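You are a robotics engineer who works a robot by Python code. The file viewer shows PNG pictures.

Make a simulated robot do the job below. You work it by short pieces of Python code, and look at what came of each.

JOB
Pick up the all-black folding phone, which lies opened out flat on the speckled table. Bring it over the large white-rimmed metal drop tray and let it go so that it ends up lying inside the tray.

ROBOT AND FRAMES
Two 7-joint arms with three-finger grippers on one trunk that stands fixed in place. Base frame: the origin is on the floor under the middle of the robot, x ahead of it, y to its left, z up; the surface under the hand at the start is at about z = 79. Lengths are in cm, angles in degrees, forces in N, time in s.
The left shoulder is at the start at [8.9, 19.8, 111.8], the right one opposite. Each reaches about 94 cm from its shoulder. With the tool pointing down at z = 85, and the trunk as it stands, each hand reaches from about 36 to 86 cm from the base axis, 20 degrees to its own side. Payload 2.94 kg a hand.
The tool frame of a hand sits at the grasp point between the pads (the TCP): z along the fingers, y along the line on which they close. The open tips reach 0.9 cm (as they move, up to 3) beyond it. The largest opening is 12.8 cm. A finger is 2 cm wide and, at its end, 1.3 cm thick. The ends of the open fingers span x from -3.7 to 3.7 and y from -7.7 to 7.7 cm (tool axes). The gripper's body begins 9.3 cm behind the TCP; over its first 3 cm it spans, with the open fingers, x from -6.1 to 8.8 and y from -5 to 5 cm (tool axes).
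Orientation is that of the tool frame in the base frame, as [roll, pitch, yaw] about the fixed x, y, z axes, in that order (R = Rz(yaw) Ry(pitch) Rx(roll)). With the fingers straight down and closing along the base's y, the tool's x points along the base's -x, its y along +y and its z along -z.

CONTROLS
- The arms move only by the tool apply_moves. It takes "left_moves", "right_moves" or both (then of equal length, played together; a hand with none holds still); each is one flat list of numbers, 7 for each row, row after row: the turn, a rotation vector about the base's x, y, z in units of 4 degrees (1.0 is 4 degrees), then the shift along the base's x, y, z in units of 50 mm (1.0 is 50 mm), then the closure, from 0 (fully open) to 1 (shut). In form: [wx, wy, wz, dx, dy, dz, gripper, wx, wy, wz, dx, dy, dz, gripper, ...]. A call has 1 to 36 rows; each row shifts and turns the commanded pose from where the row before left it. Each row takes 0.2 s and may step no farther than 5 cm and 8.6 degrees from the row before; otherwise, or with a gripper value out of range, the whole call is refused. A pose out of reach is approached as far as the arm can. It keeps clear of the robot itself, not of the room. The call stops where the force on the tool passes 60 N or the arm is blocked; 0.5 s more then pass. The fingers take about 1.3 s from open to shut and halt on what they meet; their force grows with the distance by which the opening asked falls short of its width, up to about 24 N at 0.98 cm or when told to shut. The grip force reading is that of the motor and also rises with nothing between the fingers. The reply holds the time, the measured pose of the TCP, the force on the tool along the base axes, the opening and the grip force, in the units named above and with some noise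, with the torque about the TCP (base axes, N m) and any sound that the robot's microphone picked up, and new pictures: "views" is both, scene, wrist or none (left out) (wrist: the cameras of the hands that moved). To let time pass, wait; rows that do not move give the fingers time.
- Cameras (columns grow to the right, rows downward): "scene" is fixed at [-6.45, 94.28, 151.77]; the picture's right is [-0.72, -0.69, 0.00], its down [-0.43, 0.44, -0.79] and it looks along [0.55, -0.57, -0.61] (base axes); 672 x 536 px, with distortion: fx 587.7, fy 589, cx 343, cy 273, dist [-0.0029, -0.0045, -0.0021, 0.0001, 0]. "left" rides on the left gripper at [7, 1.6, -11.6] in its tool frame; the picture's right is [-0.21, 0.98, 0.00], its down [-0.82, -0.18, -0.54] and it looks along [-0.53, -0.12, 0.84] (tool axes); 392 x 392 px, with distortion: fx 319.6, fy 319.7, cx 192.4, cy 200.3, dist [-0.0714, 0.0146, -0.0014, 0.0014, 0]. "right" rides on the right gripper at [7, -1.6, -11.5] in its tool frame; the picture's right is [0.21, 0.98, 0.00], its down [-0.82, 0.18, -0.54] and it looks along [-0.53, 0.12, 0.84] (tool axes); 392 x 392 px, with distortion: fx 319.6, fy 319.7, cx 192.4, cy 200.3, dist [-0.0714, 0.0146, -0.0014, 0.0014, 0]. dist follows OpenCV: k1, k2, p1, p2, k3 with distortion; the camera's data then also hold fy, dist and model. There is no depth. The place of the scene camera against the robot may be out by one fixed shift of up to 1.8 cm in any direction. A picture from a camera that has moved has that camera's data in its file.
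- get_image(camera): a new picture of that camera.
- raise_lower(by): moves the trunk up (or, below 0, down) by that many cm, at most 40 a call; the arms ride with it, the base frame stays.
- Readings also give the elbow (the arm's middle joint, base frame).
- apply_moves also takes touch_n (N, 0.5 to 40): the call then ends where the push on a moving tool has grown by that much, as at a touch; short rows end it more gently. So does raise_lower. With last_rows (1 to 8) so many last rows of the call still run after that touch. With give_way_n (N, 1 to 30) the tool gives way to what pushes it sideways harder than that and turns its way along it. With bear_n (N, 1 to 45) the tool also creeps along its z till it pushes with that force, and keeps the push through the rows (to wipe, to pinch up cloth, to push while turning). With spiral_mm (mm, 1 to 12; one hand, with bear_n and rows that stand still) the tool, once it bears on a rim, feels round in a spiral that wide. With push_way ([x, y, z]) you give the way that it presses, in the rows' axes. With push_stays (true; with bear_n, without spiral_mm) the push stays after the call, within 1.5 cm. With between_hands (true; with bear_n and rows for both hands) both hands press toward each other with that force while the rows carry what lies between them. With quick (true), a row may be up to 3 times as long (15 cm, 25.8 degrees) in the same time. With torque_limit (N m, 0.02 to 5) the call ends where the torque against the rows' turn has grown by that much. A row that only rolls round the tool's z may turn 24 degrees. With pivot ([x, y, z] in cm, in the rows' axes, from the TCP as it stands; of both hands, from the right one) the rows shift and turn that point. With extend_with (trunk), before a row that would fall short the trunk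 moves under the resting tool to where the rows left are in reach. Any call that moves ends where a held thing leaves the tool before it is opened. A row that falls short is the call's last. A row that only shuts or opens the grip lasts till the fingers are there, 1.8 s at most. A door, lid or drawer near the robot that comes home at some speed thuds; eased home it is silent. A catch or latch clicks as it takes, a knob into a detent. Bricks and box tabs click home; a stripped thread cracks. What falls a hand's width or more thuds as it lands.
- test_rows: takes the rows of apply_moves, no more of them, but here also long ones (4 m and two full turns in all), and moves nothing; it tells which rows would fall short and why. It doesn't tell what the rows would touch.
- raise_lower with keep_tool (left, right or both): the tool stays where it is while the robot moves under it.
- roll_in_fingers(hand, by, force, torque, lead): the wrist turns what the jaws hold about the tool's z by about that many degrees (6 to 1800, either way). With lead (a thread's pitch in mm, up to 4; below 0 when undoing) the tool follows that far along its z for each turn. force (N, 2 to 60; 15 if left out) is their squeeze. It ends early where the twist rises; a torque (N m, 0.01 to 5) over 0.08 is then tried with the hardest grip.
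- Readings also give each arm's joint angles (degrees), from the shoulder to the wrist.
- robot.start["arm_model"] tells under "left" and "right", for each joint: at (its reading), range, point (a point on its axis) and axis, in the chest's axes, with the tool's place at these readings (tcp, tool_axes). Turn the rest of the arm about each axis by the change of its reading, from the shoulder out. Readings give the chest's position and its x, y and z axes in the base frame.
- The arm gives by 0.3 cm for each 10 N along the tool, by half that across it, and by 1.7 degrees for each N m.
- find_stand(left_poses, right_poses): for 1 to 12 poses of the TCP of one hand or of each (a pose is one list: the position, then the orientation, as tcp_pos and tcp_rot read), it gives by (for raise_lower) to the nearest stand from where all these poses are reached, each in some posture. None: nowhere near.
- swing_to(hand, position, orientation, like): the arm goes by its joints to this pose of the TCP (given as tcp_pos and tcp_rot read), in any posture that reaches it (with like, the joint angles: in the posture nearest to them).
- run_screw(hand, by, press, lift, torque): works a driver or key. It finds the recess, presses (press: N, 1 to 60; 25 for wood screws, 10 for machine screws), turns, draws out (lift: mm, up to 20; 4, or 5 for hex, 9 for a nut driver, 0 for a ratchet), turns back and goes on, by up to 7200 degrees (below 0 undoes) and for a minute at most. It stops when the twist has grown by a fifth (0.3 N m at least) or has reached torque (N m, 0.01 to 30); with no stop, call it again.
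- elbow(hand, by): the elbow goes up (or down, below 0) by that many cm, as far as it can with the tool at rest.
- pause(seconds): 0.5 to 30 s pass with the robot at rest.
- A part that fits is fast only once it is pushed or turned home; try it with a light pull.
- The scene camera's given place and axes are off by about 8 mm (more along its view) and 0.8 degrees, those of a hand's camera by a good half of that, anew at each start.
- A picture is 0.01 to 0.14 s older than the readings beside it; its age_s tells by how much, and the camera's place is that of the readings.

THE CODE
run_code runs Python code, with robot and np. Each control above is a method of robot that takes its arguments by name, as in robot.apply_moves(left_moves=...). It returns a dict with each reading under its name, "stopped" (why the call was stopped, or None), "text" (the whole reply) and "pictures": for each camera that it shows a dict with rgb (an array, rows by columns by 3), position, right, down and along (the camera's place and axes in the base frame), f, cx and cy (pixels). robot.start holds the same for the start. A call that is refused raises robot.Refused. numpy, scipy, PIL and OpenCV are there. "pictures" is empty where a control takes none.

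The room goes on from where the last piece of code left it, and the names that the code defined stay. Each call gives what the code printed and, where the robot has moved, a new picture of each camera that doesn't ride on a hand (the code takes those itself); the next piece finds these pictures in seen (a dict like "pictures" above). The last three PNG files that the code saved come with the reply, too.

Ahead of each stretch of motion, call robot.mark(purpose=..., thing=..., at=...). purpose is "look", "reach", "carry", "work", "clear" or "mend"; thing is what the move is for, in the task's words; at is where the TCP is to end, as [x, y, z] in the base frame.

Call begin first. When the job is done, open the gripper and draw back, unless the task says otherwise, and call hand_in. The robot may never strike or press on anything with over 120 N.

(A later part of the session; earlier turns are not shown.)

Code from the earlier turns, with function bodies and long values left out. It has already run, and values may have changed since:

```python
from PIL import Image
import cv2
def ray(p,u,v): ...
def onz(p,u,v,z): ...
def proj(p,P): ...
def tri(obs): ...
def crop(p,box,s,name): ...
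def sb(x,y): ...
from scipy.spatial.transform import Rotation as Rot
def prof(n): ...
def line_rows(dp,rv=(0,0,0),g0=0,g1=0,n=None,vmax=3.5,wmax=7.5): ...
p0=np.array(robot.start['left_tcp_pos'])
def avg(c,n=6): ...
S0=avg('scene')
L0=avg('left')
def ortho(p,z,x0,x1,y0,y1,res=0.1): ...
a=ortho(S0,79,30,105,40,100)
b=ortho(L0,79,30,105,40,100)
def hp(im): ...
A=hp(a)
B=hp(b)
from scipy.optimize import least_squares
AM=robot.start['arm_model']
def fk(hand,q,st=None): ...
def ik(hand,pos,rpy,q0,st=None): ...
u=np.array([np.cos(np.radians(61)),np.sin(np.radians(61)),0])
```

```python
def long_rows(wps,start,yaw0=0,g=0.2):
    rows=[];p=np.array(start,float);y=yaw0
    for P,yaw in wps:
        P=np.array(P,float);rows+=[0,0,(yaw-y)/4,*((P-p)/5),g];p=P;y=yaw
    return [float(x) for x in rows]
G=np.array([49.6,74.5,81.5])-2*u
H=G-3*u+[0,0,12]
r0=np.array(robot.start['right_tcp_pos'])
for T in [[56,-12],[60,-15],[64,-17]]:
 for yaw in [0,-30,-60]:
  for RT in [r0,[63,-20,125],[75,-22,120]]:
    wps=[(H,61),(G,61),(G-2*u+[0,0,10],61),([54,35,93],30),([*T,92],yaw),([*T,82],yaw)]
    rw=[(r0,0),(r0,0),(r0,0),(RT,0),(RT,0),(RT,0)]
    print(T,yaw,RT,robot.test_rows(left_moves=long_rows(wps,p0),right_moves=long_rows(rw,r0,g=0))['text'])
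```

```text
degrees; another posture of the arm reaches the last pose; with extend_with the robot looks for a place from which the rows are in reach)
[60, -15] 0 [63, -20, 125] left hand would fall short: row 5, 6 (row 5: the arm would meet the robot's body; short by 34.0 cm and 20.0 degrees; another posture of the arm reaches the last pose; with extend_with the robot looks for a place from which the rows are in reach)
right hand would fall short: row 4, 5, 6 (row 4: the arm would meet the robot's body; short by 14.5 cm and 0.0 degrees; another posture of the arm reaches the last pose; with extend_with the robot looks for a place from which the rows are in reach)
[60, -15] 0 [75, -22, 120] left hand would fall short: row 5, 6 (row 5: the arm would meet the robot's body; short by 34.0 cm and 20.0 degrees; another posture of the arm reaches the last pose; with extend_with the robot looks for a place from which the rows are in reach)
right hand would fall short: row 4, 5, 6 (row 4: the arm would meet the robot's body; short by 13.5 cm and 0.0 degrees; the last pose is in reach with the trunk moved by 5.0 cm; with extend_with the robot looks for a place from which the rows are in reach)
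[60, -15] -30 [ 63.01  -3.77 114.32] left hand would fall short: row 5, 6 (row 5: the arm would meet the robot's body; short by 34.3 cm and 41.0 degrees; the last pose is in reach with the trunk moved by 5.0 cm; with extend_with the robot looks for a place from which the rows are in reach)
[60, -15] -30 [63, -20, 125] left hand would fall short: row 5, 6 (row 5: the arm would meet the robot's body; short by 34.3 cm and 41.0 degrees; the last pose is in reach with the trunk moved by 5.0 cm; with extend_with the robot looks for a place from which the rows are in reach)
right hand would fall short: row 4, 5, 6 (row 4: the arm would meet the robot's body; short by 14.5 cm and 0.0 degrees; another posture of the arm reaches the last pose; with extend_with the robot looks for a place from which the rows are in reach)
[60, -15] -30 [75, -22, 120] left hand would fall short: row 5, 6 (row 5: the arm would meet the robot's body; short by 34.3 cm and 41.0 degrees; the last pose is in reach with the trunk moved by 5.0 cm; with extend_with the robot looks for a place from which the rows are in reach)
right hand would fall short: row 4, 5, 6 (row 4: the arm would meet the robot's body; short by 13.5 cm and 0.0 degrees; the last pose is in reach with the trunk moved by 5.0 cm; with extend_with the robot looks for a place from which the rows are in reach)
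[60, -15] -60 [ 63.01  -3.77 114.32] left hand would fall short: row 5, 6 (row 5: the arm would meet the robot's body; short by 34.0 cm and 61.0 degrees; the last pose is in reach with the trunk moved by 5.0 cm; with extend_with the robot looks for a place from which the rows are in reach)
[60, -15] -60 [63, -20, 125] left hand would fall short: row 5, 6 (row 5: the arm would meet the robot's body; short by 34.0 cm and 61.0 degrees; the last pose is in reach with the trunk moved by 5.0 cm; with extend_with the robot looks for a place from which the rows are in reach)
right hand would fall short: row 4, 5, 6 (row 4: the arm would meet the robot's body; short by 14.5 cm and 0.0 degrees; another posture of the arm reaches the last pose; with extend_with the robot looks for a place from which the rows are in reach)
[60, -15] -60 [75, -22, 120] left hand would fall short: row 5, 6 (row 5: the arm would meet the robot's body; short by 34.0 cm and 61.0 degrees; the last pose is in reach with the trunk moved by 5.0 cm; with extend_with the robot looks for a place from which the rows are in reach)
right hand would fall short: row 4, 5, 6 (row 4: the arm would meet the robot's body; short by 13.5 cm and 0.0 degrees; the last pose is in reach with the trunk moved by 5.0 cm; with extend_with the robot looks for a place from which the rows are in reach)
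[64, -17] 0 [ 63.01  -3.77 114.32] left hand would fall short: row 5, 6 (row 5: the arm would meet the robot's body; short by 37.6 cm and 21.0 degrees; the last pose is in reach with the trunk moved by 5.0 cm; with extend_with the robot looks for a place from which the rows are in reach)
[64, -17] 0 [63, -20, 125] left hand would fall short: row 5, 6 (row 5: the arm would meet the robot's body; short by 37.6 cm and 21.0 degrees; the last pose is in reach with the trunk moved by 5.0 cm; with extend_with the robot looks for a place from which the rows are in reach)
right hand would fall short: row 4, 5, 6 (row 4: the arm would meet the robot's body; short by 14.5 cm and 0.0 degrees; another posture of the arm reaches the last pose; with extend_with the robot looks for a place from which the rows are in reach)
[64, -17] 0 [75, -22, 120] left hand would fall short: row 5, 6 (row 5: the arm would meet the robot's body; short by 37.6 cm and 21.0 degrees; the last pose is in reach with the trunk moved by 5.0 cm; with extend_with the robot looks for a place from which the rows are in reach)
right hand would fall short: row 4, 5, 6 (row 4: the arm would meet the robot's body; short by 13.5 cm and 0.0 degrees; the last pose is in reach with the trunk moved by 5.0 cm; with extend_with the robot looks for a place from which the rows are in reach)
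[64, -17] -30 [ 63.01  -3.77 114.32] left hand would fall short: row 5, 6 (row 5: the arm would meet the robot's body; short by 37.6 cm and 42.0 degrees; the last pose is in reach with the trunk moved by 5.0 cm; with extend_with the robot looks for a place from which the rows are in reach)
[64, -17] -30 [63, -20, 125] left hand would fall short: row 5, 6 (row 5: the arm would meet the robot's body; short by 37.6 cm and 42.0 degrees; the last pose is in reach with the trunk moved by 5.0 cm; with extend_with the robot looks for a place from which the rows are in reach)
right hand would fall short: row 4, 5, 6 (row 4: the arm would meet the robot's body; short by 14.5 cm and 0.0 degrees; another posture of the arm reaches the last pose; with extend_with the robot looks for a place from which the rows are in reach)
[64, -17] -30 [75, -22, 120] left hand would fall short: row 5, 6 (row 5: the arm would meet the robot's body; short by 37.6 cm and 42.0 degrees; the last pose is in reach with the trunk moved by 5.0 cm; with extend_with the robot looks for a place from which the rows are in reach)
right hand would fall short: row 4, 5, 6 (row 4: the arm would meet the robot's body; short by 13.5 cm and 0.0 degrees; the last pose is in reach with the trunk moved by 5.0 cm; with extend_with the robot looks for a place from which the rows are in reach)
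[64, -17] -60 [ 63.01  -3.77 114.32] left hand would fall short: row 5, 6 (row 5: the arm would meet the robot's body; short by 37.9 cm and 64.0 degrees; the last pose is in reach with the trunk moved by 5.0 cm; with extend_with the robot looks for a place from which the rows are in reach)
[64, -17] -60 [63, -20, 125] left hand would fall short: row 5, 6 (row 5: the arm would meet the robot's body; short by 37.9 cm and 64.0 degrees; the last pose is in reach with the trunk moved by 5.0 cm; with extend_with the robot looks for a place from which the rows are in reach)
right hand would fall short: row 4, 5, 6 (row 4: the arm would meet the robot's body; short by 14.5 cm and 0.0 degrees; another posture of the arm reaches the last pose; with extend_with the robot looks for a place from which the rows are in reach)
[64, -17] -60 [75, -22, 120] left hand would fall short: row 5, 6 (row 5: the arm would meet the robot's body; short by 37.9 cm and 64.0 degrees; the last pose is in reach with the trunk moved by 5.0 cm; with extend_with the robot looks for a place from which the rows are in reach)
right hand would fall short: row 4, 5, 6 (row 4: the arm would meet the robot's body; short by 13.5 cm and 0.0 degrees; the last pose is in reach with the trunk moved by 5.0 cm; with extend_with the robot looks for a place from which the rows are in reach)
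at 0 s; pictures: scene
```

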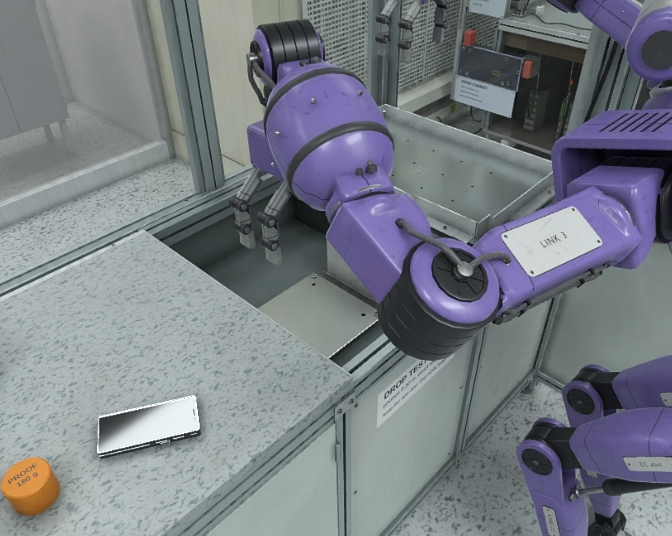

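```python
im=cv2.resize(S0['rgb'],None,fx=2,fy=2,interpolation=cv2.INTER_CUBIC).copy()
def drawl(im,p,P,Q,col,s=2):
    uv=proj(p,np.linspace(P,Q,20))*s+(s-1)/2
    cv2.polylines(im,[uv.astype(np.int32)],False,col,1,cv2.LINE_AA)
for x,y in [(39,-46),(106,-46),(39,46),(106,30)]:
    drawl(im,S0,[x,y,0],[x,y,79],(255,0,0));drawl(im,S0,[x,y,79],[x,y,130],(0,255,0))
drawl(im,S0,[39,-46,79],[106,-46,79],(255,255,0));drawl(im,S0,[39,-46,79],[39,90,79],(255,255,0))
Image.fromarray(im).save('a.png')
crop(S0,(430,0,672,230),5,'b.png')
for dp,rv in [((0,-15,0),(0,0,0)),((0,-25,0),(0,0,0)),((10,-20,0),(0,0,0)),((10,-20,5),(0,-20,0)),((15,-15,20),(0,-45,0)),((20,-10,30),(0,-70,0)),((-20,-25,0),(0,0,0)),((-30,-30,-5),(0,0,0)),((15,0,20),(0,-45,0)),((20,-20,0),(0,-30,0))]:
    print(dp,rv,robot.test_rows(right_moves=[*(np.array(rv)/4),*(np.array(dp)/5),0])['text'][:150])
```

```text
(0, -15, 0) (0, 0, 0) every row is in reach
(0, -25, 0) (0, 0, 0) every row is in reach
(10, -20, 0) (0, 0, 0) every row is in reach
(10, -20, 5) (0, -20, 0) every row is in reach
(15, -15, 20) (0, -45, 0) every row is in reach
(20, -10, 30) (0, -70, 0) every row is in reach
(-20, -25, 0) (0, 0, 0) every row is in reach
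(-30, -30, -5) (0, 0, 0) every row is in reach
(15, 0, 20) (0, -45, 0) right hand would fall short: row 1 (row 1: the arm would meet the robot's body; short by 5.2 cm and 10.0 degrees; another posture of the arm reaches t
(20, -20, 0) (0, -30, 0) every row is in reach
at 0 s; pictures: scene, a.png, b.png
```

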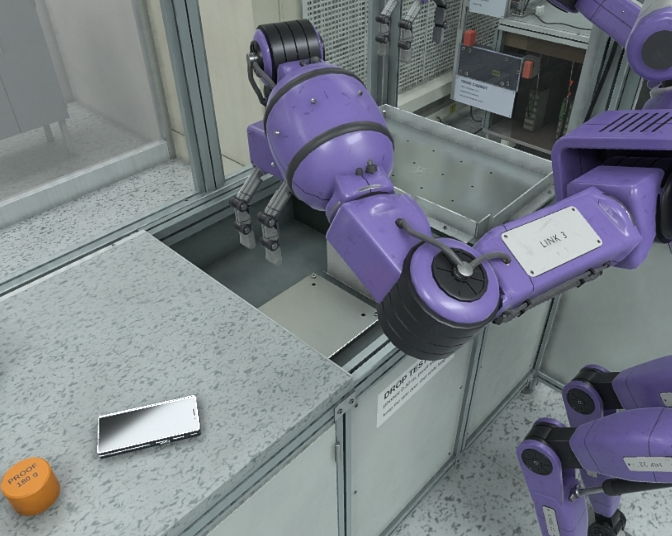

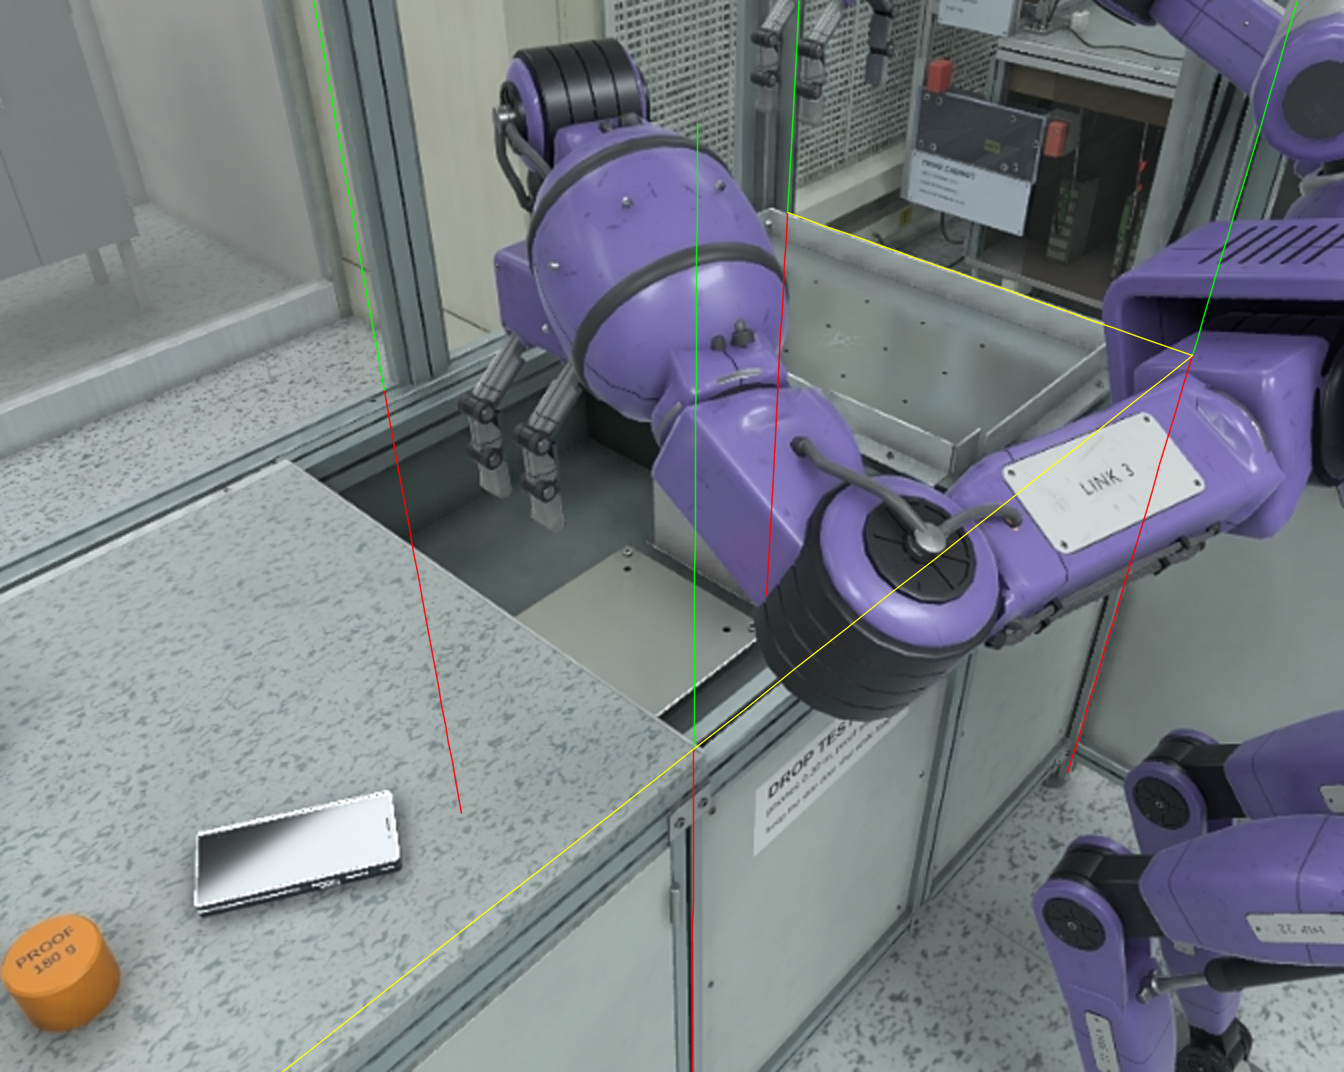

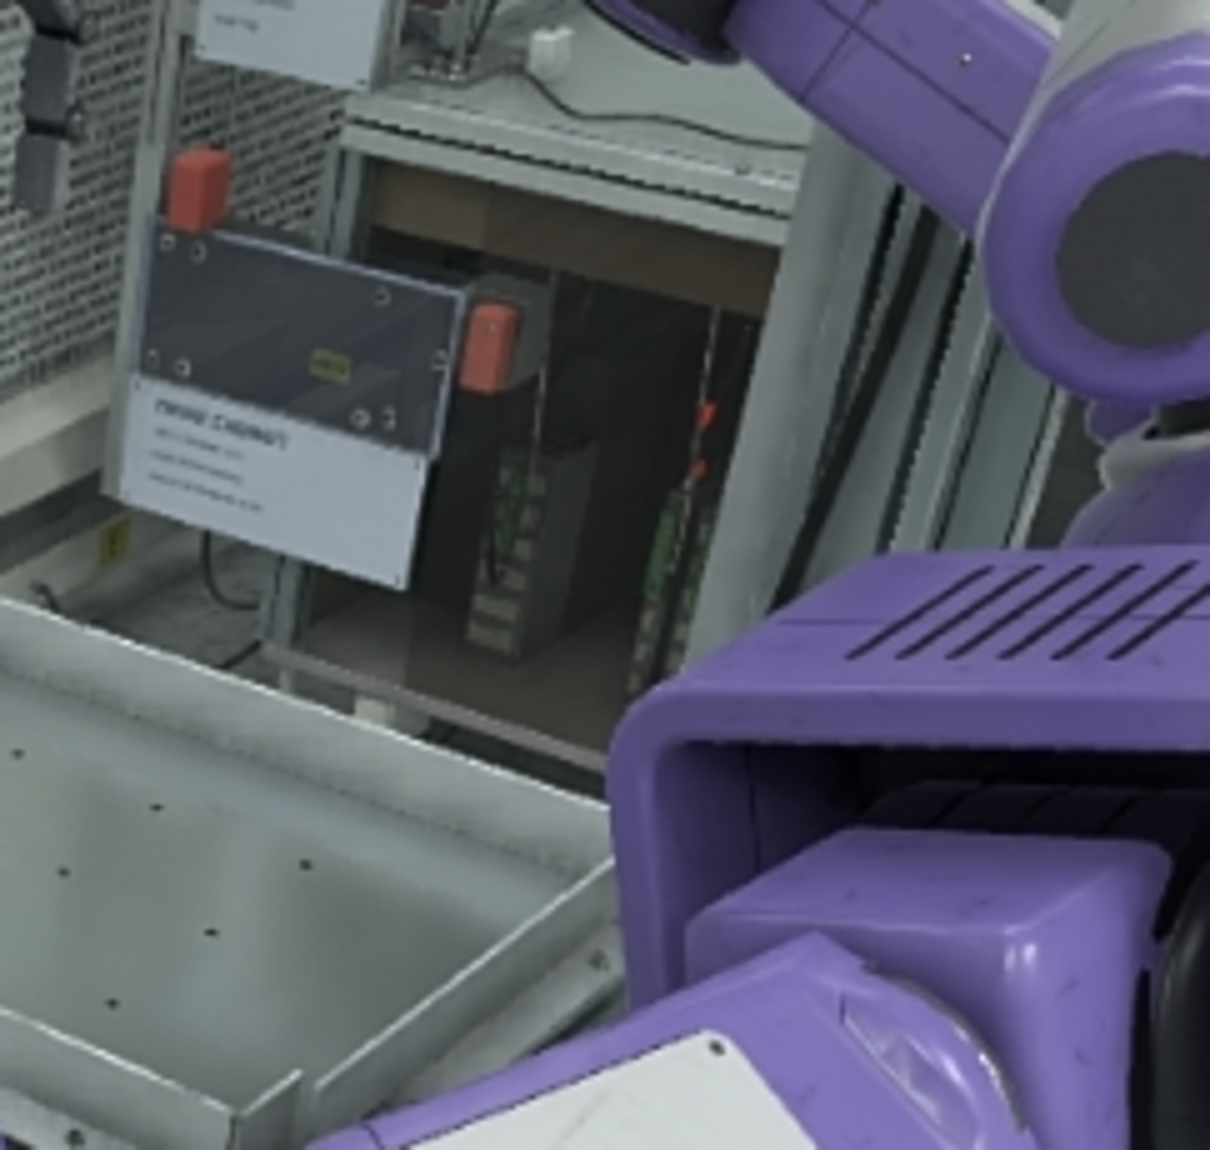

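```python
def sh(t): return t.replace("; with extend_with the robot looks for a place from which the rows are in reach","").replace("would fall short","FS")
def dense(wps,start,yaw0,step=5):
    out=[];p=np.array(start,float);y=yaw0
    for P,yaw in wps:
        P=np.array(P,float);n=max(1,int(np.ceil(np.linalg.norm(P-p)/step)))
        for i in range(1,n+1): out.append((p+(P-p)*i/n,y+(yaw-y)*i/n))
        p=P;y=yaw
    return out
import re
def tst(wps,right=None,pre=None):
    pre=pre or [(H,61),(G,61),(G-2*u+[0,0,8],61)]
    W=pre+dense(wps,pre[-1][0],pre[-1][1])
    kw=dict(left_moves=long_rows(W,p0))
    if right is not None:
        kw['right_moves']=[*(np.array(right[1])/4),*(np.array(right[0])/5),0]+[0]*7*(len(W)-1)
    t=sh(robot.test_rows(**kw)['text'])
    m=re.search(r'left hand FS: row (\d+)',t)
    return (W[int(m.group(1))-1][0].round(1) if m else None),t
for x in [48,56,66,74]:
  for z in [70,82,90]:
    print(x,z,*tst([([x,35,z],30),([x,-12,z],-30)]))
for x in [56,66]:
  for z in [82,90]:
    print('R',x,z,*tst([([x,35,z],30),([x,-12,z],-30)],right=((-30,-30,-5),(0,0,0))))
```

```text
48 70 [48.  11.5 70. ] left hand FS: row 17, 19, 20, 21, 22 (row 17: the arm would meet the robot's body; short by 4.6 cm and 6.0 degrees; another posture of the arm reaches the last pose)
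48 82 [48.  20.9 82. ] left hand FS: row 14, 15, 16, 17, 18, 19, 20, 21 (row 14: the arm would meet the robot's body; short by 1.0 cm and 1.0 degrees; another posture of the arm reaches the last pose)
48 90 [48.  11.5 90. ] left hand FS: row 16, 17, 18, 19, 20, 21 (row 16: the arm would meet the robot's body; short by 2.3 cm and 3.0 degrees; the last pose is in reach with the trunk moved by 5.0 cm)
56 70 [56.  20.9 70. ] left hand FS: row 15, 17, 18, 19, 20, 21, 22 (row 15: the arm would meet the robot's body; short by 4.8 cm and 6.0 degrees; another posture of the arm reaches the last pose)
56 82 [56. 35. 82.] left hand FS: row 11, 12, 13, 14, 15, 16, 17, 18, 19, 20, 21 (row 11: the arm would meet the robot's body; short by 0.9 cm and 1.0 degrees; another posture of the arm reaches the last pose)
56 90 [55.  39.5 89.9] left hand FS: row 10, 11, 12, 13, 14, 15, 16, 17, 18, 19, 20, 21 (row 10: the arm would meet the robot's body; short by 0.9 cm and 1.0 degrees; the last pose is in reach with the trunk moved by 5.0 cm)
66 70 [61.9 43.  74.3] left hand FS: row 10, 11, 12, 13, 14, 15, 16, 17, 18, 19, 20, 21, 22 (row 10: the arm would meet the robot's body; short by 5.0 cm and 3.0 degrees; another posture of the arm reaches the last pose)
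66 82 [59.9 47.  84.5] left hand FS: row 9, 10, 11, 12, 13, 14, 15, 16, 17, 18, 19, 20, 21, 22 (row 9: the arm would meet the robot's body; short by 3.1 cm and 2.0 degrees; the last pose is in reach with the trunk moved by 5.0 cm)
66 90 [57.8 51.  89.8] left hand FS: row 8, 9, 10, 11, 12, 13, 14, 15, 16, 17, 18, 19, 20, 21, 22 (row 8: the arm would meet the robot's body; short by 1.0 cm and 1.0 degrees; the last pose is in reach with the trunk moved by 10.0 cm)
74 70 [60.8 53.  79.8] left hand FS: row 8, 9, 10, 11, 12, 13, 14, 15, 16, 17, 18, 19, 20, 21, 22, 23 (row 8: the arm would meet the robot's body; short by 3.3 cm and 2.0 degrees; no clear posture reaches the last pose from here; it does with the tool turned by [-15.0, -26.0, 0.0] degrees about the base axes)
74 82 [58.2 56.6 86.5] left hand FS: row 7, 8, 9, 10, 11, 12, 13, 14, 15, 16, 17, 18, 19, 20, 21, 22, 23 (row 7: the arm would meet the robot's body; short by 1.1 cm and 1.0 degrees; no clear posture reaches the last pose from here; it does with the tool turned by [8.0, -29.0, 0.0] degrees about the base axes)
74 90 [59.4 55.  89.7] left hand FS: row 7, 8, 9, 10, 11, 12, 13, 14, 15, 16, 17, 18, 19, 20, 21, 22 (row 7: the arm would meet the robot's body; short by 5.0 cm and 3.0 degrees; no clear posture reaches the last pose from here; it does with the tool turned by [-15.0, -26.0, 0.0] degrees about the base axes)
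R 56 82 [56. 35. 82.] left hand FS: row 11, 12, 13, 14, 15, 16, 17, 18, 19, 20, 21 (row 11: the arm would meet the robot's body; short by 0.9 cm and 1.0 degrees; another posture of the arm reaches the last pose)
R 56 90 [55.  39.5 89.9] left hand FS: row 10, 11, 12, 13, 14, 15, 16, 17, 18, 19, 20, 21 (row 10: the arm would meet the robot's body; short by 1.1 cm and 1.0 degrees; the last pose is in reach with the trunk moved by 5.0 cm)
R 66 82 [59.9 47.  84.5] left hand FS: row 9, 10, 11, 12, 13, 14, 15, 16, 17, 18, 19, 20, 21, 22 (row 9: the arm would meet the robot's body; short by 3.4 cm and 3.0 degrees; the last pose is in reach with the trunk moved by 5.0 cm)
R 66 90 [57.8 51.  89.8] left hand FS: row 8, 9, 10, 11, 12, 13, 14, 15, 16, 17, 18, 19, 20, 21, 22 (row 8: the arm would meet the robot's body; short by 1.0 cm and 1.0 degrees; the last pose is in reach with the trunk moved by 10.0 cm)
at 0 s; pictures: scene
```

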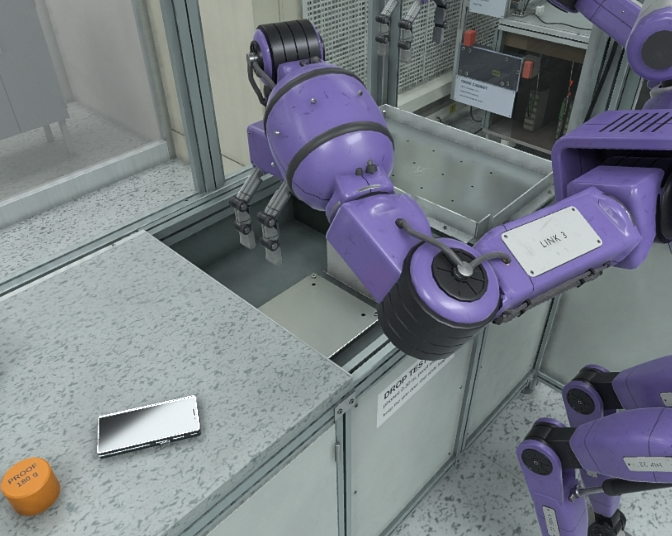

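```python
def track(hand,q,wps,start,yaw0=0,st=None):
    q=np.array(q,float);out=[]
    for P,yaw in dense(wps,start,yaw0,2.5):
        q,e=ik(hand,P,[180,0,180+yaw],q,st);out.append((P,q,e))
    return out
pre=[(H,61),(G,61),(G-2*u+[0,0,8],61)]
o=track('left',AM['left']['at'],pre,p0);qL=o[-1][1];print(qL)
for wps in [[([48,35,70],30),([48,14,70],5)],[([48,35,82],30),([48,21,82],12)],[([48,35,90],30),([48,13,90],2)],[([56,35,70],30),([56,25,70],17)],[([56,35,82],30)],[([55,39.5,90],34)],[([59,49,84.5],43)],[([57.8,51,90],45)]]:
    o=track('left',qL,wps,pre[-1][0],61);print(o[-1],fk('left',o[-1][1])[2][3].round(1))
rng=np.random.default_rng(0)
def family(hand,P,yaw,n=60,st=None):
    rg=np.array(AM[hand]['range']);out=[]
    for _ in range(n):
        q,e=ik(hand,np.array(P,float),[180,0,180+yaw],rng.uniform(rg[:,0],rg[:,1]),st)
        if e<0.1: out.append(q)
    out.sort(key=lambda q:q[2])
    for q in out: print(q,fk(hand,q,st)[2][3].round(1))
print('tray');family('left',[56,-12,82],-30,40)
print('phone');family('left',G,61,40)
```

```text
[ 30.6  89.7  11.7  59.5  83.1 -95.7  38.4]
(array([48., 14., 70.]), array([  56.2,   49.4,  -34.7,  116.8,   52.2, -101.6,   63.9]), np.float64(0.0)) [28.7 41.2 88.9]
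(array([48., 21., 82.]), array([  59. ,   64.3,  -23. ,  124.9,   71.4, -106.7,   71.3]), np.float64(0.0)) [28.9 47.4 97.1]
(array([48., 13., 90.]), array([  78.5,   58.2,  -30.8,  126. ,   81.2, -114.6,   77.1]), np.float64(0.0)) [ 37.1  41.9 100.2]
(array([56., 25., 70.]), array([ 56.4,  56.3, -26.9, 101.1,  57.9, -95.2,  56.9]), np.float64(0.0)) [28.5 44.5 92.4]
(array([56., 35., 82.]), array([  55. ,   71.3,  -14.5,  103. ,   72.6, -100.8,   62.5]), np.float64(0.0)) [ 26.4  50.3 100.4]
(array([55. , 39.5, 90. ]), array([  54.7,   80.4,   -7.9,  102.2,   81.9, -104.4,   62.8]), np.float64(0.0)) [ 24.9  52.5 105.9]
(array([59. , 49. , 84.5]), array([ 55.1,  76.3,  -9. ,  82.1,  73.8, -99.7,  52.7]), np.float64(0.0)) [ 25.7  51.6 103.5]
(array([57.8, 51. , 90. ]), array([  55.3,   81.5,   -6. ,   82.2,   78.2, -103.3,   53.3]), np.float64(0.0)) [ 24.8  52.7 106.7]
tray
[ 129.1   32.  -100.6   88.3  -80.    67.2 -129.2] [ 48.   18.3 118.3]
[ 128.5   32.2  -99.7   88.3  -80.7   67.9 -129.1] [ 48.   18.5 118. ]
[ 127.6   32.3  -98.4   88.4  -81.7   69.  -128.9] [ 48.1  18.7 117.5]
[123.2  32.7 -92.2  88.4  93.7 -73.8  51.6] [ 48.2  19.5 115. ]
[113.1  31.9 -78.1  88.3  83.6 -84.9  51.3] [ 47.9  20.6 109.2]
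[ 107.    30.   -69.5   88.2 -102.8   91.8 -129.8] [ 47.3  20.6 105.4]
[106.3  29.8 -68.5  88.2  76.4 -92.7  50. ] [ 47.2  20.6 105. ]
[  97.3   24.7  -55.1   87.9   65.3 -103.4   46.2] [45.4 19.3 99.3]
[  91.9   20.1  -46.4   87.7   56.7 -110.3   42.2] [43.7 17.8 95.7]
[  89.2   17.1  -41.8   87.6 -128.5  113.9 -140.6] [42.6 16.6 94. ]
[  88.4   16.1  -40.3   87.5   49.7 -115.    38.4] [42.2 16.2 93.4]
[  88.4   16.1  -40.3   87.5   49.7 -115.    38.4] [42.2 16.2 93.4]
[  88.4   16.1  -40.3   87.5   49.7 -115.    38.4] [42.2 16.2 93.4]
phone
[ 114.6   97.1 -130.9   51.4  -42.2   62.  -156.8] [ 25.6  52.2 119.1]
[ 114.2   97.1 -130.3   51.4  -42.4   62.  -156.7] [ 25.6  52.3 119. ]
[ 110.8   97.8 -125.    51.6  135.2  -62.7   24.2] [ 25.2  52.5 118.7]
[  95.5   99.2 -102.8   52.   127.6  -65.5   27. ] [ 24.   53.1 117.5]
[  91.    99.4  -96.7   52.   -54.2   66.3 -152.4] [ 23.7  53.3 117.1]
[  84.1   99.4  -87.3   52.   -56.9   67.5 -151.5] [ 23.3  53.5 116.6]
[ 75.3  99.2 -75.2  52.  119.7 -69.1  29.6] [ 22.8  53.8 115.9]
[  72.6   99.   -71.5   51.9  -61.4   69.6 -150.1] [ 22.6  53.8 115.6]
[ 59.7  97.5 -52.5  51.5 112.4 -72.6  31.3] [ 21.9  54.2 114.2]
[ 53.3  96.1 -41.9  51.2 108.  -74.8  32.1] [ 21.4  54.4 113.2]
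[  50.2   95.   -36.1   51.   -74.8   76.1 -147.5] [ 21.2  54.4 112.5]
[  46.2   93.1  -27.3   50.7  -79.6   78.5 -146.9] [ 20.9  54.5 111.4]
[ 43.4  91.1 -19.9  50.6  95.7 -80.8  33.3] [ 20.6  54.6 110.3]
[ -58.3  142.6  -13.8   40.5 -153.4  -63.5   -0.6] [ 32.5  45.9 117.8]
[ 41.1  88.  -10.6  50.4  88.7 -84.3  33.5] [ 20.4  54.5 108.7]
[ -57.2  139.5   -5.7   40.6 -164.   -62.2    3. ] [ 31.4  46.8 118.3]
[ 43.5  73.6  20.   50.6  56.3 -99.2  28.8] [ 21.7  52.7 101.6]
[  45.9   70.1   26.6   50.7 -132.5  102.5 -153.8] [ 22.6  51.9 100.1]
[  46.2   69.7   27.4   50.7   46.5 -102.8   25.9] [ 22.8  51.8 100. ]
[  50.    65.3   35.7   51.    34.4 -106.4   21.5] [24.3 50.4 98.3]
[-65.2 128.1  36.   40.  155.3 -63.3  17.3] [ 26.9  50.2 117.9]
[  50.3   65.    36.3   51.    33.4 -106.7   21.1] [24.4 50.3 98.2]
[  53.6   62.    42.3   51.2   24.1 -108.7   17.3] [25.8 49.2 97.3]
[  53.8   61.7   42.8   51.2   23.3 -108.8   17. ] [25.9 49.1 97.1]
[  61.4   56.4   55.2   51.5    3.3 -110.9    8. ] [29.2 46.7 96.2]
[  75.5   50.8   75.5   52.   -29.6 -107.6   -6.9] [34.8 42.9 97.7]
[  83.8   49.6   87.    52.1  -46.8 -102.6  -13.6] [ 37.6  41.3 100.1]
[ 96.6  50.8 104.4  52.  108.7  91.9 160. ] [ 40.4  40.  105.2]
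[ 96.6  50.8 104.4  52.  108.8  91.9 160. ] [ 40.4  40.  105.2]
[103.   52.7 113.3  51.8  96.7  85.7 158.6] [ 41.1  40.  108.2]
[103.2  52.8 113.7  51.8  96.1  85.4 158.6] [ 41.1  40.  108.3]
[104.   53.1 114.9  51.8 -85.4 -84.6 -21.5] [ 41.2  40.  108.7]
[ 123.4   66.7  147.    50.9 -131.8  -63.7  -14.2] [ 38.4  43.4 118.3]
at 0 s; pictures: none, as the robot has not moved
```

```python
def qrows(hand,qs,g=0):
    p,Rm,_=fk(hand,qs[0]);rows=[]
    for q in qs[1:]:
        p2,R2,_=fk(hand,q)
        rows+=[*(np.degrees(Rot.from_matrix(R2@Rm.T).as_rotvec())/4),*((p2-p)/5),g];p,Rm=p2,R2
    return [float(x) for x in rows]
q0=np.array(AM['left']['at'])
for q2 in [10,25,40,55,70,85]:
    qa=np.array([15,q2,0,40,90,-50,22.]);qb=qa.copy();qb[0]=135
    qs=list(np.linspace(q0,qa,7))+list(np.linspace(qa,qb,25))[1:]
    t=sh(robot.test_rows(left_moves=qrows('left',qs))['text'])
    m=re.search(r'FS: row (\d+)',t)
    print(q2,qs[int(m.group(1))] if m else None,t)
q0r=np.array(AM['right']['at'])
for q2 in [25,55,85]:
    qa=np.array([135,q2,-30,40,-80,50,-120.]);qb=qa.copy();qb[0]=15
    qs=list(np.linspace(q0r,qa,7))+list(np.linspace(qa,qb,25))[1:]
    t=sh(robot.test_rows(right_moves=qrows('right',qs))['text'])
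    m=re.search(r'FS: row (\d+)',t)
    print('R',q2,qs[int(m.group(1))] if m else None,t)
```

```text
10 [ 15.  10.   0.  40.  90. -50.  22.] left hand FS: row 6, 7, 8, 15, 16, 17, 18, 19, 20, 21, 22, 23, 24, 25, 26, 27, 28, 29, 30 (row 6: the arm would meet the robot's body; short by 6.8 cm and 5.0 degrees; no clear posture reaches the last pose from here)
25 [ 60.  25.   0.  40.  90. -50.  22.] left hand FS: row 15, 16, 17, 18, 19, 20, 21, 22, 23, 24, 25, 26, 27, 28, 29, 30 (row 15: the arm would meet the robot's body; short by 6.4 cm and 5.0 degrees; no clear posture reaches the last pose from here)
40 [ 60.  40.   0.  40.  90. -50.  22.] left hand FS: row 15, 16, 17, 18, 19, 20, 21, 22, 23, 24, 25, 26, 27, 28, 29, 30 (row 15: the arm would meet the robot's body; short by 6.5 cm and 5.0 degrees; the last pose is in reach with the trunk moved by 20.0 cm)
55 [ 60.  55.   0.  40.  90. -50.  22.] left hand FS: row 15, 16, 17, 18, 19, 20, 21, 22, 23, 24, 25, 26, 27, 28, 29, 30 (row 15: the arm would meet the robot's body; short by 6.5 cm and 5.0 degrees; the last pose is in reach with the trunk moved by 20.0 cm)
70 [ 60.  70.   0.  40.  90. -50.  22.] left hand FS: row 15, 16, 17, 18, 19, 20, 21, 22, 23, 24, 25, 26, 27, 28, 29, 30 (row 15: the arm would meet the robot's body; short by 5.9 cm and 5.0 degrees; the last pose is in reach with the trunk moved by 15.0 cm)
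85 [ 60.  85.   0.  40.  90. -50.  22.] left hand FS: row 15, 16, 17, 18, 19, 20, 21, 22, 23, 24, 25, 26, 27, 28, 29 (row 15: the arm would meet the robot's body; short by 4.9 cm and 5.0 degrees; another posture of the arm reaches the last pose)
R 25 [  20.   25.  -30.   40.  -80.   50. -120.] right hand FS: row 29, 30 (row 29: the arm would meet the robot's body; short by 5.2 cm and 4.0 degrees; another posture of the arm reaches the last pose)
R 55 None every row is in reach
R 85 None every row is in reach
at 0 s; pictures: scene
```

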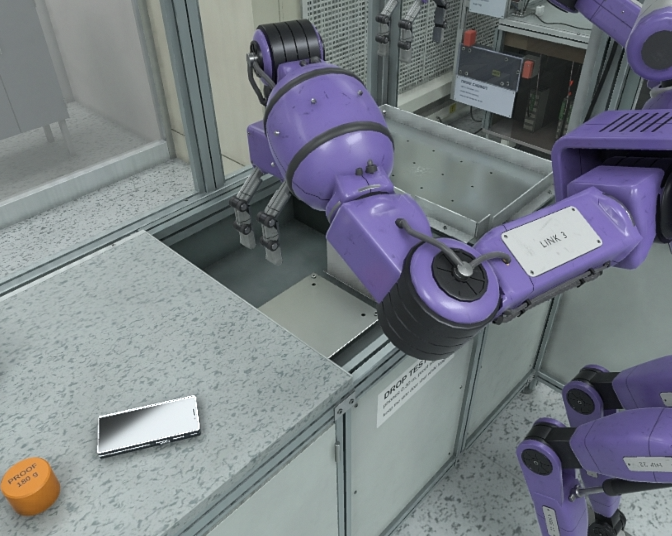

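```python
for q4 in [25,40]:
  for q1 in range(50,150,6):
    qa=np.array([15,60,0,q4,90,-30,22.]);qb=qa.copy();qb[0]=q1
    qs=list(np.linspace(q0,qa,4))+list(np.linspace(qa,qb,8))[1:]
    t=sh(robot.test_rows(left_moves=qrows('left',qs))['text'])
    print(q4,q1,t[t.find('('):])
```

```text
25 50 h
25 56 (row 10: the arm would meet the robot's body; short by 1.6 cm and 1.0 degrees; another posture of the arm reaches the last pose)
25 62 (row 10: the arm would meet the robot's body; short by 9.1 cm and 6.0 degrees; another posture of the arm reaches the last pose)
25 68 (row 9: the arm would meet the robot's body; short by 6.8 cm and 6.0 degrees; another posture of the arm reaches the last pose)
25 74 (row 8: the arm would meet the robot's body; short by 2.3 cm and 2.0 degrees; another posture of the arm reaches the last pose)
25 80 (row 8: the arm would meet the robot's body; short by 7.3 cm and 5.0 degrees; another posture of the arm reaches the last pose)
25 86 (row 7: the arm would meet the robot's body; short by 0.6 cm and 0.0 degrees; another posture of the arm reaches the last pose)
25 92 (row 7: the arm would meet the robot's body; short by 4.4 cm and 3.0 degrees; another posture of the arm reaches the last pose)
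25 98 (row 7: the arm would meet the robot's body; short by 7.7 cm and 6.0 degrees; no clear posture reaches the last pose from here)
25 104 (row 7: the arm would meet the robot's body; short by 12.6 cm and 9.0 degrees; no clear posture reaches the last pose from here)
25 110 (row 6: the arm would meet the robot's body; short by 0.6 cm and 0.0 degrees; no clear posture reaches the last pose from here)
25 116 (row 6: the arm would meet the robot's body; short by 2.9 cm and 2.0 degrees; no clear posture reaches the last pose from here)
25 122 (row 6: the arm would meet the robot's body; short by 5.2 cm and 4.0 degrees; the last pose is in reach with the trunk moved by 15.0 cm)
25 128 (row 6: the arm would meet the robot's body; short by 7.5 cm and 5.0 degrees; the last pose is in reach with the trunk moved by 15.0 cm)
25 134 (row 6: the arm would meet the robot's body; short by 10.0 cm and 8.0 degrees; the last pose is in reach with the trunk moved by 15.0 cm)
25 140 (row 6: the arm would meet the robot's body; short by 12.6 cm and 9.0 degrees; the last pose is in reach with the trunk moved by 15.0 cm)
25 146 (row 6: the arm would meet the robot's body; short by 15.6 cm and 11.0 degrees; the last pose is in reach with the trunk moved by 10.0 cm)
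40 50 h
40 56 (row 10: the arm would meet the robot's body; short by 1.6 cm and 1.0 degrees; another posture of the arm reaches the last pose)
40 62 (row 9: the arm would meet the robot's body; short by 0.8 cm and 1.0 degrees; the last pose is in reach with the trunk moved by 5.0 cm)
40 68 (row 9: the arm would meet the robot's body; short by 6.8 cm and 6.0 degrees; the last pose is in reach with the trunk moved by -10.0 cm)
40 74 (row 8: the arm would meet the robot's body; short by 2.7 cm and 2.0 degrees; another posture of the arm reaches the last pose)
40 80 (row 8: the arm would meet the robot's body; short by 8.3 cm and 6.0 degrees; another posture of the arm reaches the last pose)
40 86 (row 7: the arm would meet the robot's body; short by 1.1 cm and 1.0 degrees; another posture of the arm reaches the last pose)
40 92 (row 7: the arm would meet the robot's body; short by 4.9 cm and 4.0 degrees; another posture of the arm reaches the last pose)
40 98 (row 7: the arm would meet the robot's body; short by 8.9 cm and 7.0 degrees; the last pose is in reach with the trunk moved by 5.0 cm)
40 104 (row 7: the arm would meet the robot's body; short by 14.0 cm and 11.0 degrees; the last pose is in reach with the trunk moved by 10.0 cm)
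40 110 (row 6: the arm would meet the robot's body; short by 1.1 cm and 1.0 degrees; the last pose is in reach with the trunk moved by 10.0 cm)
40 116 (row 6: the arm would meet the robot's body; short by 3.6 cm and 3.0 degrees; the last pose is in reach with the trunk moved by 15.0 cm)
40 122 (row 6: the arm would meet the robot's body; short by 6.2 cm and 5.0 degrees; the last pose is in reach with the trunk moved by 15.0 cm)
40 128 (row 6: the arm would meet the robot's body; short by 8.7 cm and 6.0 degrees; the last pose is in reach with the trunk moved by 15.0 cm)
40 134 (row 6: the arm would meet the robot's body; short by 12.3 cm and 9.0 degrees; the last pose is in reach with the trunk moved by 15.0 cm)
40 140 (row 6: the arm would meet the robot's body; short by 15.6 cm and 12.0 degrees; the last pose is in reach with the trunk moved by 5.0 cm)
40 146 (row 6: the arm would meet the robot's body; short by 18.9 cm and 14.0 degrees; the last pose is in reach with the trunk moved by 5.0 cm)
at 0 s; pictures: scene
```

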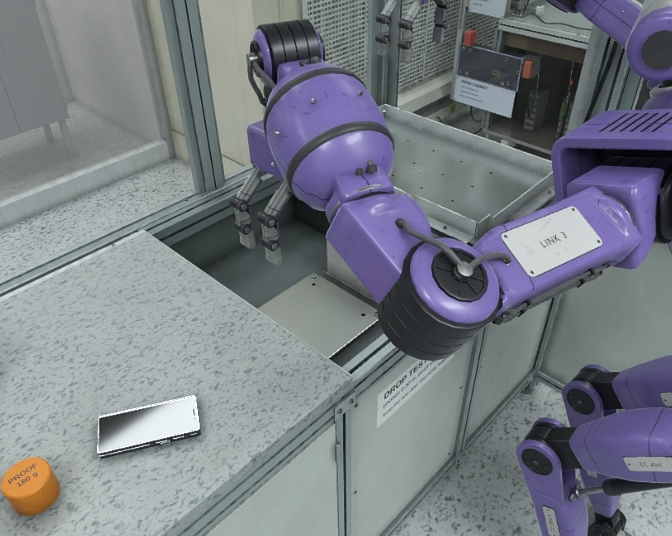

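```python
import time
shR=np.array([8.9,-19.8,111.8])
def radial_pose(az,el,r,shp=shR):
    d=np.array([np.cos(np.radians(el))*np.cos(np.radians(az)),np.cos(np.radians(el))*np.sin(np.radians(az)),np.sin(np.radians(el))])
    y=np.array([-np.sin(np.radians(az)),np.cos(np.radians(az)),0]);x=np.cross(y,d)
    return [float(v) for v in [*(shp+r*d),*Rot.from_matrix(np.c_[x,y,d]).as_euler('xyz',degrees=True)]],d
def by_of(**kw):
    r=robot.find_stand(**kw);return r.get('by')
t=time.time()
for az,el in [(-20,35),(-20,55),(-40,75),(-90,45),(-140,45)]:
    print(az,el,[(r,by_of(right_poses=[radial_pose(az,el,r)[0]])) for r in range(88,124,4)],round(time.time()-t))
try:
    print(robot.test_rows(left_moves=long_rows([([52,-10,90],-30)],p0),extend_with='trunk')['text'])
except Exception as e: print(repr(e))
```

```text
-20 35 [(88, 10.0), (92, 10.0), (96, 10.0), (100, None), (104, None), (108, None), (112, None), (116, None), (120, None)] 1
-20 55 [(88, 10.0), (92, 20.0), (96, 20.0), (100, 20.0), (104, 20.0), (108, None), (112, None), (116, None), (120, None)] 2
-40 75 [(88, 10.0), (92, 10.0), (96, 20.0), (100, 20.0), (104, 20.0), (108, 20.0), (112, None), (116, None), (120, None)] 3
-90 45 [(88, 10.0), (92, 20.0), (96, 20.0), (100, 20.0), (104, 20.0), (108, None), (112, None), (116, None), (120, None)] 4
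-140 45 [(88, 20.0), (92, 20.0), (96, 20.0), (100, 20.0), (104, 20.0), (108, 20.0), (112, None), (116, None), (120, None)] 5
left hand would fall short: row 1 (row 1: the arm would meet the robot's body; short by 22.4 cm and 11.0 degrees; the last pose is in reach with the trunk moved by 5.0 cm; with extend_with the robot looks for a place from which the rows are in reach)
at 0 s; pictures: scene
```

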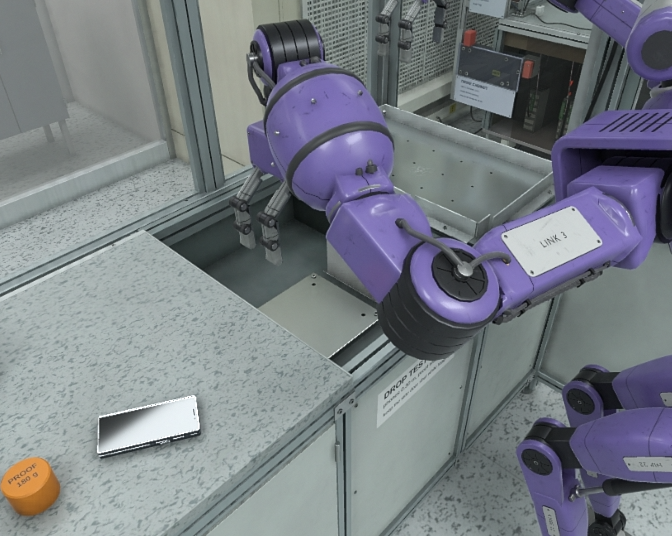

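```python
def boundary(az,el,allowed,lo=70,hi=125):
    if by_of(right_poses=[radial_pose(az,el,lo)[0]]) not in allowed: return None
    for _ in range(8):
        m=(lo+hi)/2
        if by_of(right_poses=[radial_pose(az,el,m)[0]]) in allowed: lo=m
        else: hi=m
    return lo
for allowed,dirs in [([0],[(0,0),(0,45),(-30,80),(-90,45),(-140,45),(-90,0),(-30,-45),(-120,-45)]),
                     ([0,10],[(0,40),(0,60),(-30,80),(-90,35),(-140,35),(-45,35),(-150,60),(-130,10)]),
                     ([0,10,20],[(0,50),(0,65),(-30,80),(-90,35),(-140,35),(-45,45),(-150,60),(-130,15)]),
                     ([0,-10],[(0,-30),(0,-55),(-60,-70),(-90,-35),(-120,-45),(-45,-35)]),
                     ([0,-10,-20],[(0,-30),(0,-55),(-60,-70),(-90,-35),(-120,-45),(-45,-35)])]:
    pts=[]
    for az,el in dirs:
        r=boundary(az,el,allowed)
        if r: pts.append(shR+(r-23.8)*radial_pose(az,el,r)[1])
    pts=np.array(pts)
    if allowed==[0]:
        s=least_squares(lambda c:np.linalg.norm(pts-c[:3],axis=1)-c[3],[9,-20,112,68],loss='soft_l1',f_scale=.3);c0=s.x
    else:
        s=least_squares(lambda c:np.linalg.norm(pts-[c[0],c0[1],c[1]],axis=1)-c0[3],[9,112],loss='soft_l1',f_scale=.3)
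    print(allowed,s.x.round(1),s.fun.round(1))
```

```text
code15:16: UserWarning: Gimbal lock detected. Setting third angle to zero since it is not possible to uniquely determine all angles.
  r=boundary(az,el,allowed)
solution.py:74: UserWarning: Gimbal lock detected. Setting third angle to zero since it is not possible to uniquely determine all angles.
[0] [ 16.  -31.8 116.1  53.6] [ 0.2 -0.1  1.3 -6.7 -0.2  0.6 -1.   0.1]
[0, 10] [ 16.8 125.3] [ 7.6 -0.2 -7.8 -8.1  2.   0.1  4.1 -0.3]
[0, 10, 20] [  4.5 148.8] [ 7.5  4.2 -5.4 -2.4  2.8  0.1  0.   6.4]
[0, -10] [ 19.7 105.6] [-0.2  2.3  0.9 -6.1 -0.2 -7.1]
[0, -10, -20] [22.6 94.6] [-0.5  2.1  0.5 -6.8 -0.4 -8.5]
at 0 s; pictures: scene
```

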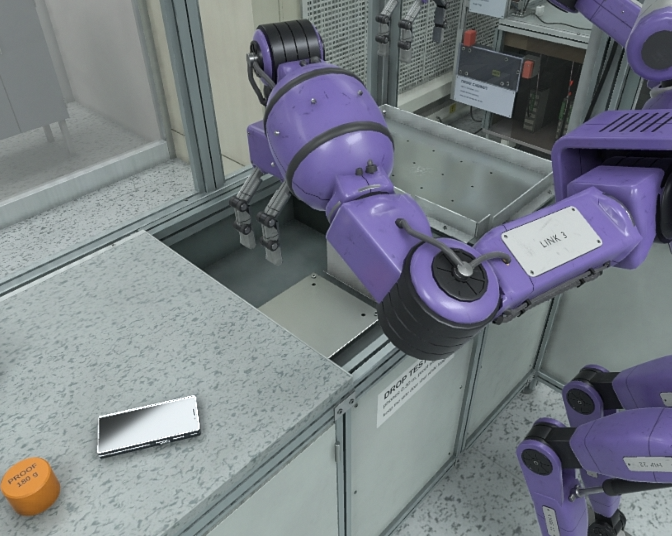

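```python
import warnings;warnings.filterwarnings('ignore')
t=time.time();res={}
for az,el in [(-10,5),(-10,35),(-10,55),(-40,75),(-90,45),(-140,45),(-50,40),(-60,5),(-10,-30),(-20,-55),(-90,-40)]:
    for r in np.arange(84,112,1.0):
        b=by_of(right_poses=[radial_pose(az,el,r)[0]])
        if b is not None: res.setdefault(b,{})[(az,el)]=r
print(time.time()-t)
for b in sorted(res,key=abs):
    pts=np.array([shR+(r+.5)*radial_pose(az,el,r)[1] for (az,el),r in res[b].items()])
    print(b,{k:float(v) for k,v in res[b].items()})
    if b==0: R0m=np.median([v for v in res[b].values()])+.5
    if len(pts)>=2:
        s=least_squares(lambda c:np.linalg.norm(pts-[c[0],-19.8,c[1]],axis=1)-R0m,[9,112+b],loss='soft_l1',f_scale=.5);print('   ',s.x.round(1),s.fun.round(1))
```

```text
35.06796073913574
0.0 {(-60, 5): 91.0}
-10.0 {(-10, 5): 93.0, (-10, -30): 88.0, (-20, -55): 89.0, (-90, -40): 84.0}
    [ 10.7 119.8] [-0.1 -0.2  3.8 -1.6]
10.0 {(-10, 35): 97.0, (-10, 55): 90.0, (-40, 75): 92.0, (-90, 45): 88.0, (-140, 45): 87.0, (-50, 40): 87.0}
    [ 12.5 108.7] [ 4.9 -0.4  3.3 -0.7  0.2 -3.7]
20.0 {(-10, 55): 104.0, (-40, 75): 109.0, (-90, 45): 104.0, (-140, 45): 108.0, (-50, 40): 99.0}
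    [  3.1 132.4] [ 0.9 -0.1 -0.2  0.1 -0.4]
-20.0 {(-10, -30): 95.0, (-20, -55): 99.0, (-90, -40): 89.0}
    [ 15.3 113.6] [-0.4  6.2 -0.6]
-30.0 {(-10, -30): 111.0, (-20, -55): 111.0, (-90, -40): 103.0}
    [21.5 93.1] [ 0.5 -1.9  2. ]
at 0 s; pictures: scene
```

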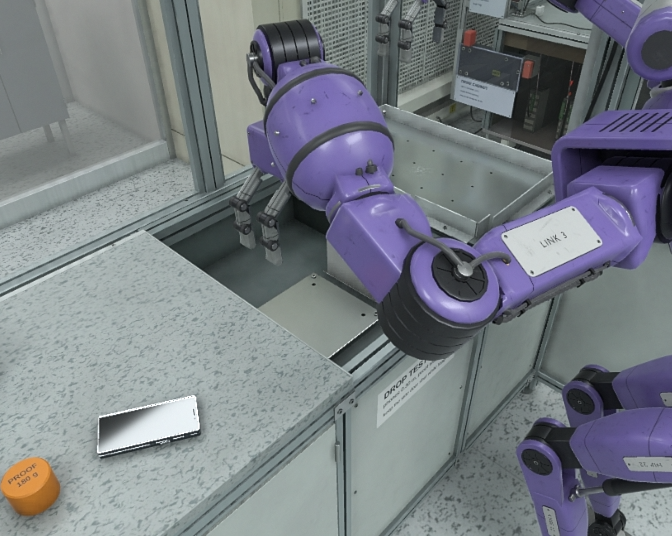

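```python
def stand(by):
    f=(21-by)/21;b=np.radians(32.72*f)
    return {'chest position':[6.77*f,0,113.26+by],'chest axes':[[np.cos(b),0,-np.sin(b)],[0,1,0],[np.sin(b),0,np.cos(b)]]}
def ikq1(P,rpy,st,q1,qs):
    Rt=Rot.from_euler('xyz',rpy,degrees=True).as_matrix();rg=np.array(AM['left']['range'])
    def f(q):
        p,Rm,_=fk('left',q,st);return np.r_[p-P,np.degrees(Rot.from_matrix(Rm@Rt.T).as_rotvec())*.5,(q[0]-q1)*0.01]
    s=least_squares(f,np.clip(qs,rg[:,0]+.01,rg[:,1]-.01),bounds=(rg[:,0],rg[:,1]))
    return s.x.round(1),np.linalg.norm(s.fun[:6]).round(2)
print(ikq1(np.array([48,14,90]),[180,0,180],stand(0),0,np.array([60,30,-40,90,60,-100,50.])))
for by in [10,15,20]:
  for P in [[50,15,90],[52,-10,90],[52,-10,88],[52,-10,82],[50,-8,88],[49,-8,82],[56,-12,82]]:
    q,e=ikq1(np.array(P),[180,0,150],stand(by),0,np.array([60,30,-40,90,60,-100,50.]))
    print(by,P,q,e,fk('left',q,stand(by))[2][3].round(1))
```

```text
(array([  76.9,   59. ,  -28.9,  126.2,   81.1, -115. ,   73.7]), np.float64(0.02))
10 [50, 15, 90] [  50.5   42.   -26.4  113.    57.3 -115.    24. ] 0.01 [ 29.6  38.7 101.1]
10 [52, -10, 90] [  68.3   12.   -39.7   89.9   45.5 -115.    35.7] 0.02 [ 37.   17.7 101.6]
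10 [52, -10, 88] [  65.1    9.6  -37.7   88.7   40.2 -115.    32.2] 0.02 [35.5 16.9 99.7]
10 [52, -10, 82] [  53.3   -3.7  -24.3   84.    13.8 -115.    13.5] 0.02 [28.4 11.3 94.3]
10 [50, -8, 88] [  63.9   14.4  -40.7   95.4   44.8 -115.    36.6] 0.02 [35.5 20.  99.6]
10 [49, -8, 82] [  52.9    6.2  -34.3   92.8   27.2 -115.    24.8] 0.02 [29.6 17.  94.1]
10 [56, -12, 82] [  57.   -21.     0.    71.8  -14.6 -109.7   -6.2] 0.02 [26.4  1.9 97.3]
15 [50, 15, 90] [  38.    31.1  -23.1  106.    43.5 -115.    12.7] 0.01 [ 25.4  34.7 101.6]
15 [52, -10, 90] [  51.7   -0.9  -29.1   82.3   23.4 -115.    18.9] 0.02 [ 30.2  13.1 102.2]
15 [52, -10, 88] [  46.4   -9.6  -19.4   80.4    6.9 -115.     7.4] 0.03 [ 26.5   9.  100.4]
15 [52, -10, 82] [  40.3  -23.    -2.8   74.1  -17.1 -105.    -9. ] 0.01 [ 21.3   2.8 100. ]
15 [50, -8, 88] [  46.9    1.6  -30.9   87.6   23.5 -115.    19.4] 0.02 [ 28.4  15.3 100.2]
15 [49, -8, 82] [  33.2  -23.    -6.    83.3  -18.5 -108.2  -11.5] 0.01 [18.1  3.4 98.1]
15 [56, -12, 82] [  50.3  -21.1    0.    60.7  -13.  -100.    -5.1] 0.02 [ 25.8   2.8 103. ]
20 [50, 15, 90] [  25.4   15.3  -13.9   97.5   22.8 -115.    -5.1] 0.01 [ 20.7  27.3 102.2]
20 [52, -10, 90] [  36.3  -23.    -4.3   72.6  -14.6 -107.5   -7.8] 0.01 [ 21.8   3.2 106.5]
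20 [52, -10, 88] [  35.5  -23.    -3.9   70.4  -14.9 -104.5   -7.9] 0.01 [ 21.5   3.3 106.3]
20 [52, -10, 82] [ 34.4 -23.   -1.8  62.  -16.1 -94.9  -7.9] 0.01 [ 21.1   3.5 105.9]
20 [50, -8, 88] [  30.1  -23.    -5.4   77.9  -16.6 -107.3  -10.7] 0.01 [ 19.2   3.7 104.7]
20 [49, -8, 82] [ 26.4 -23.   -5.2  72.4 -17.5 -98.7 -10.6] 0.01 [ 17.5   4.1 103.7]
20 [56, -12, 82] [ 46.5 -20.5   0.   45.1 -10.4 -88.3  -3.2] 0.02 [ 26.3   3.6 109.8]
at 0 s; pictures: none, as the robot has not moved
```

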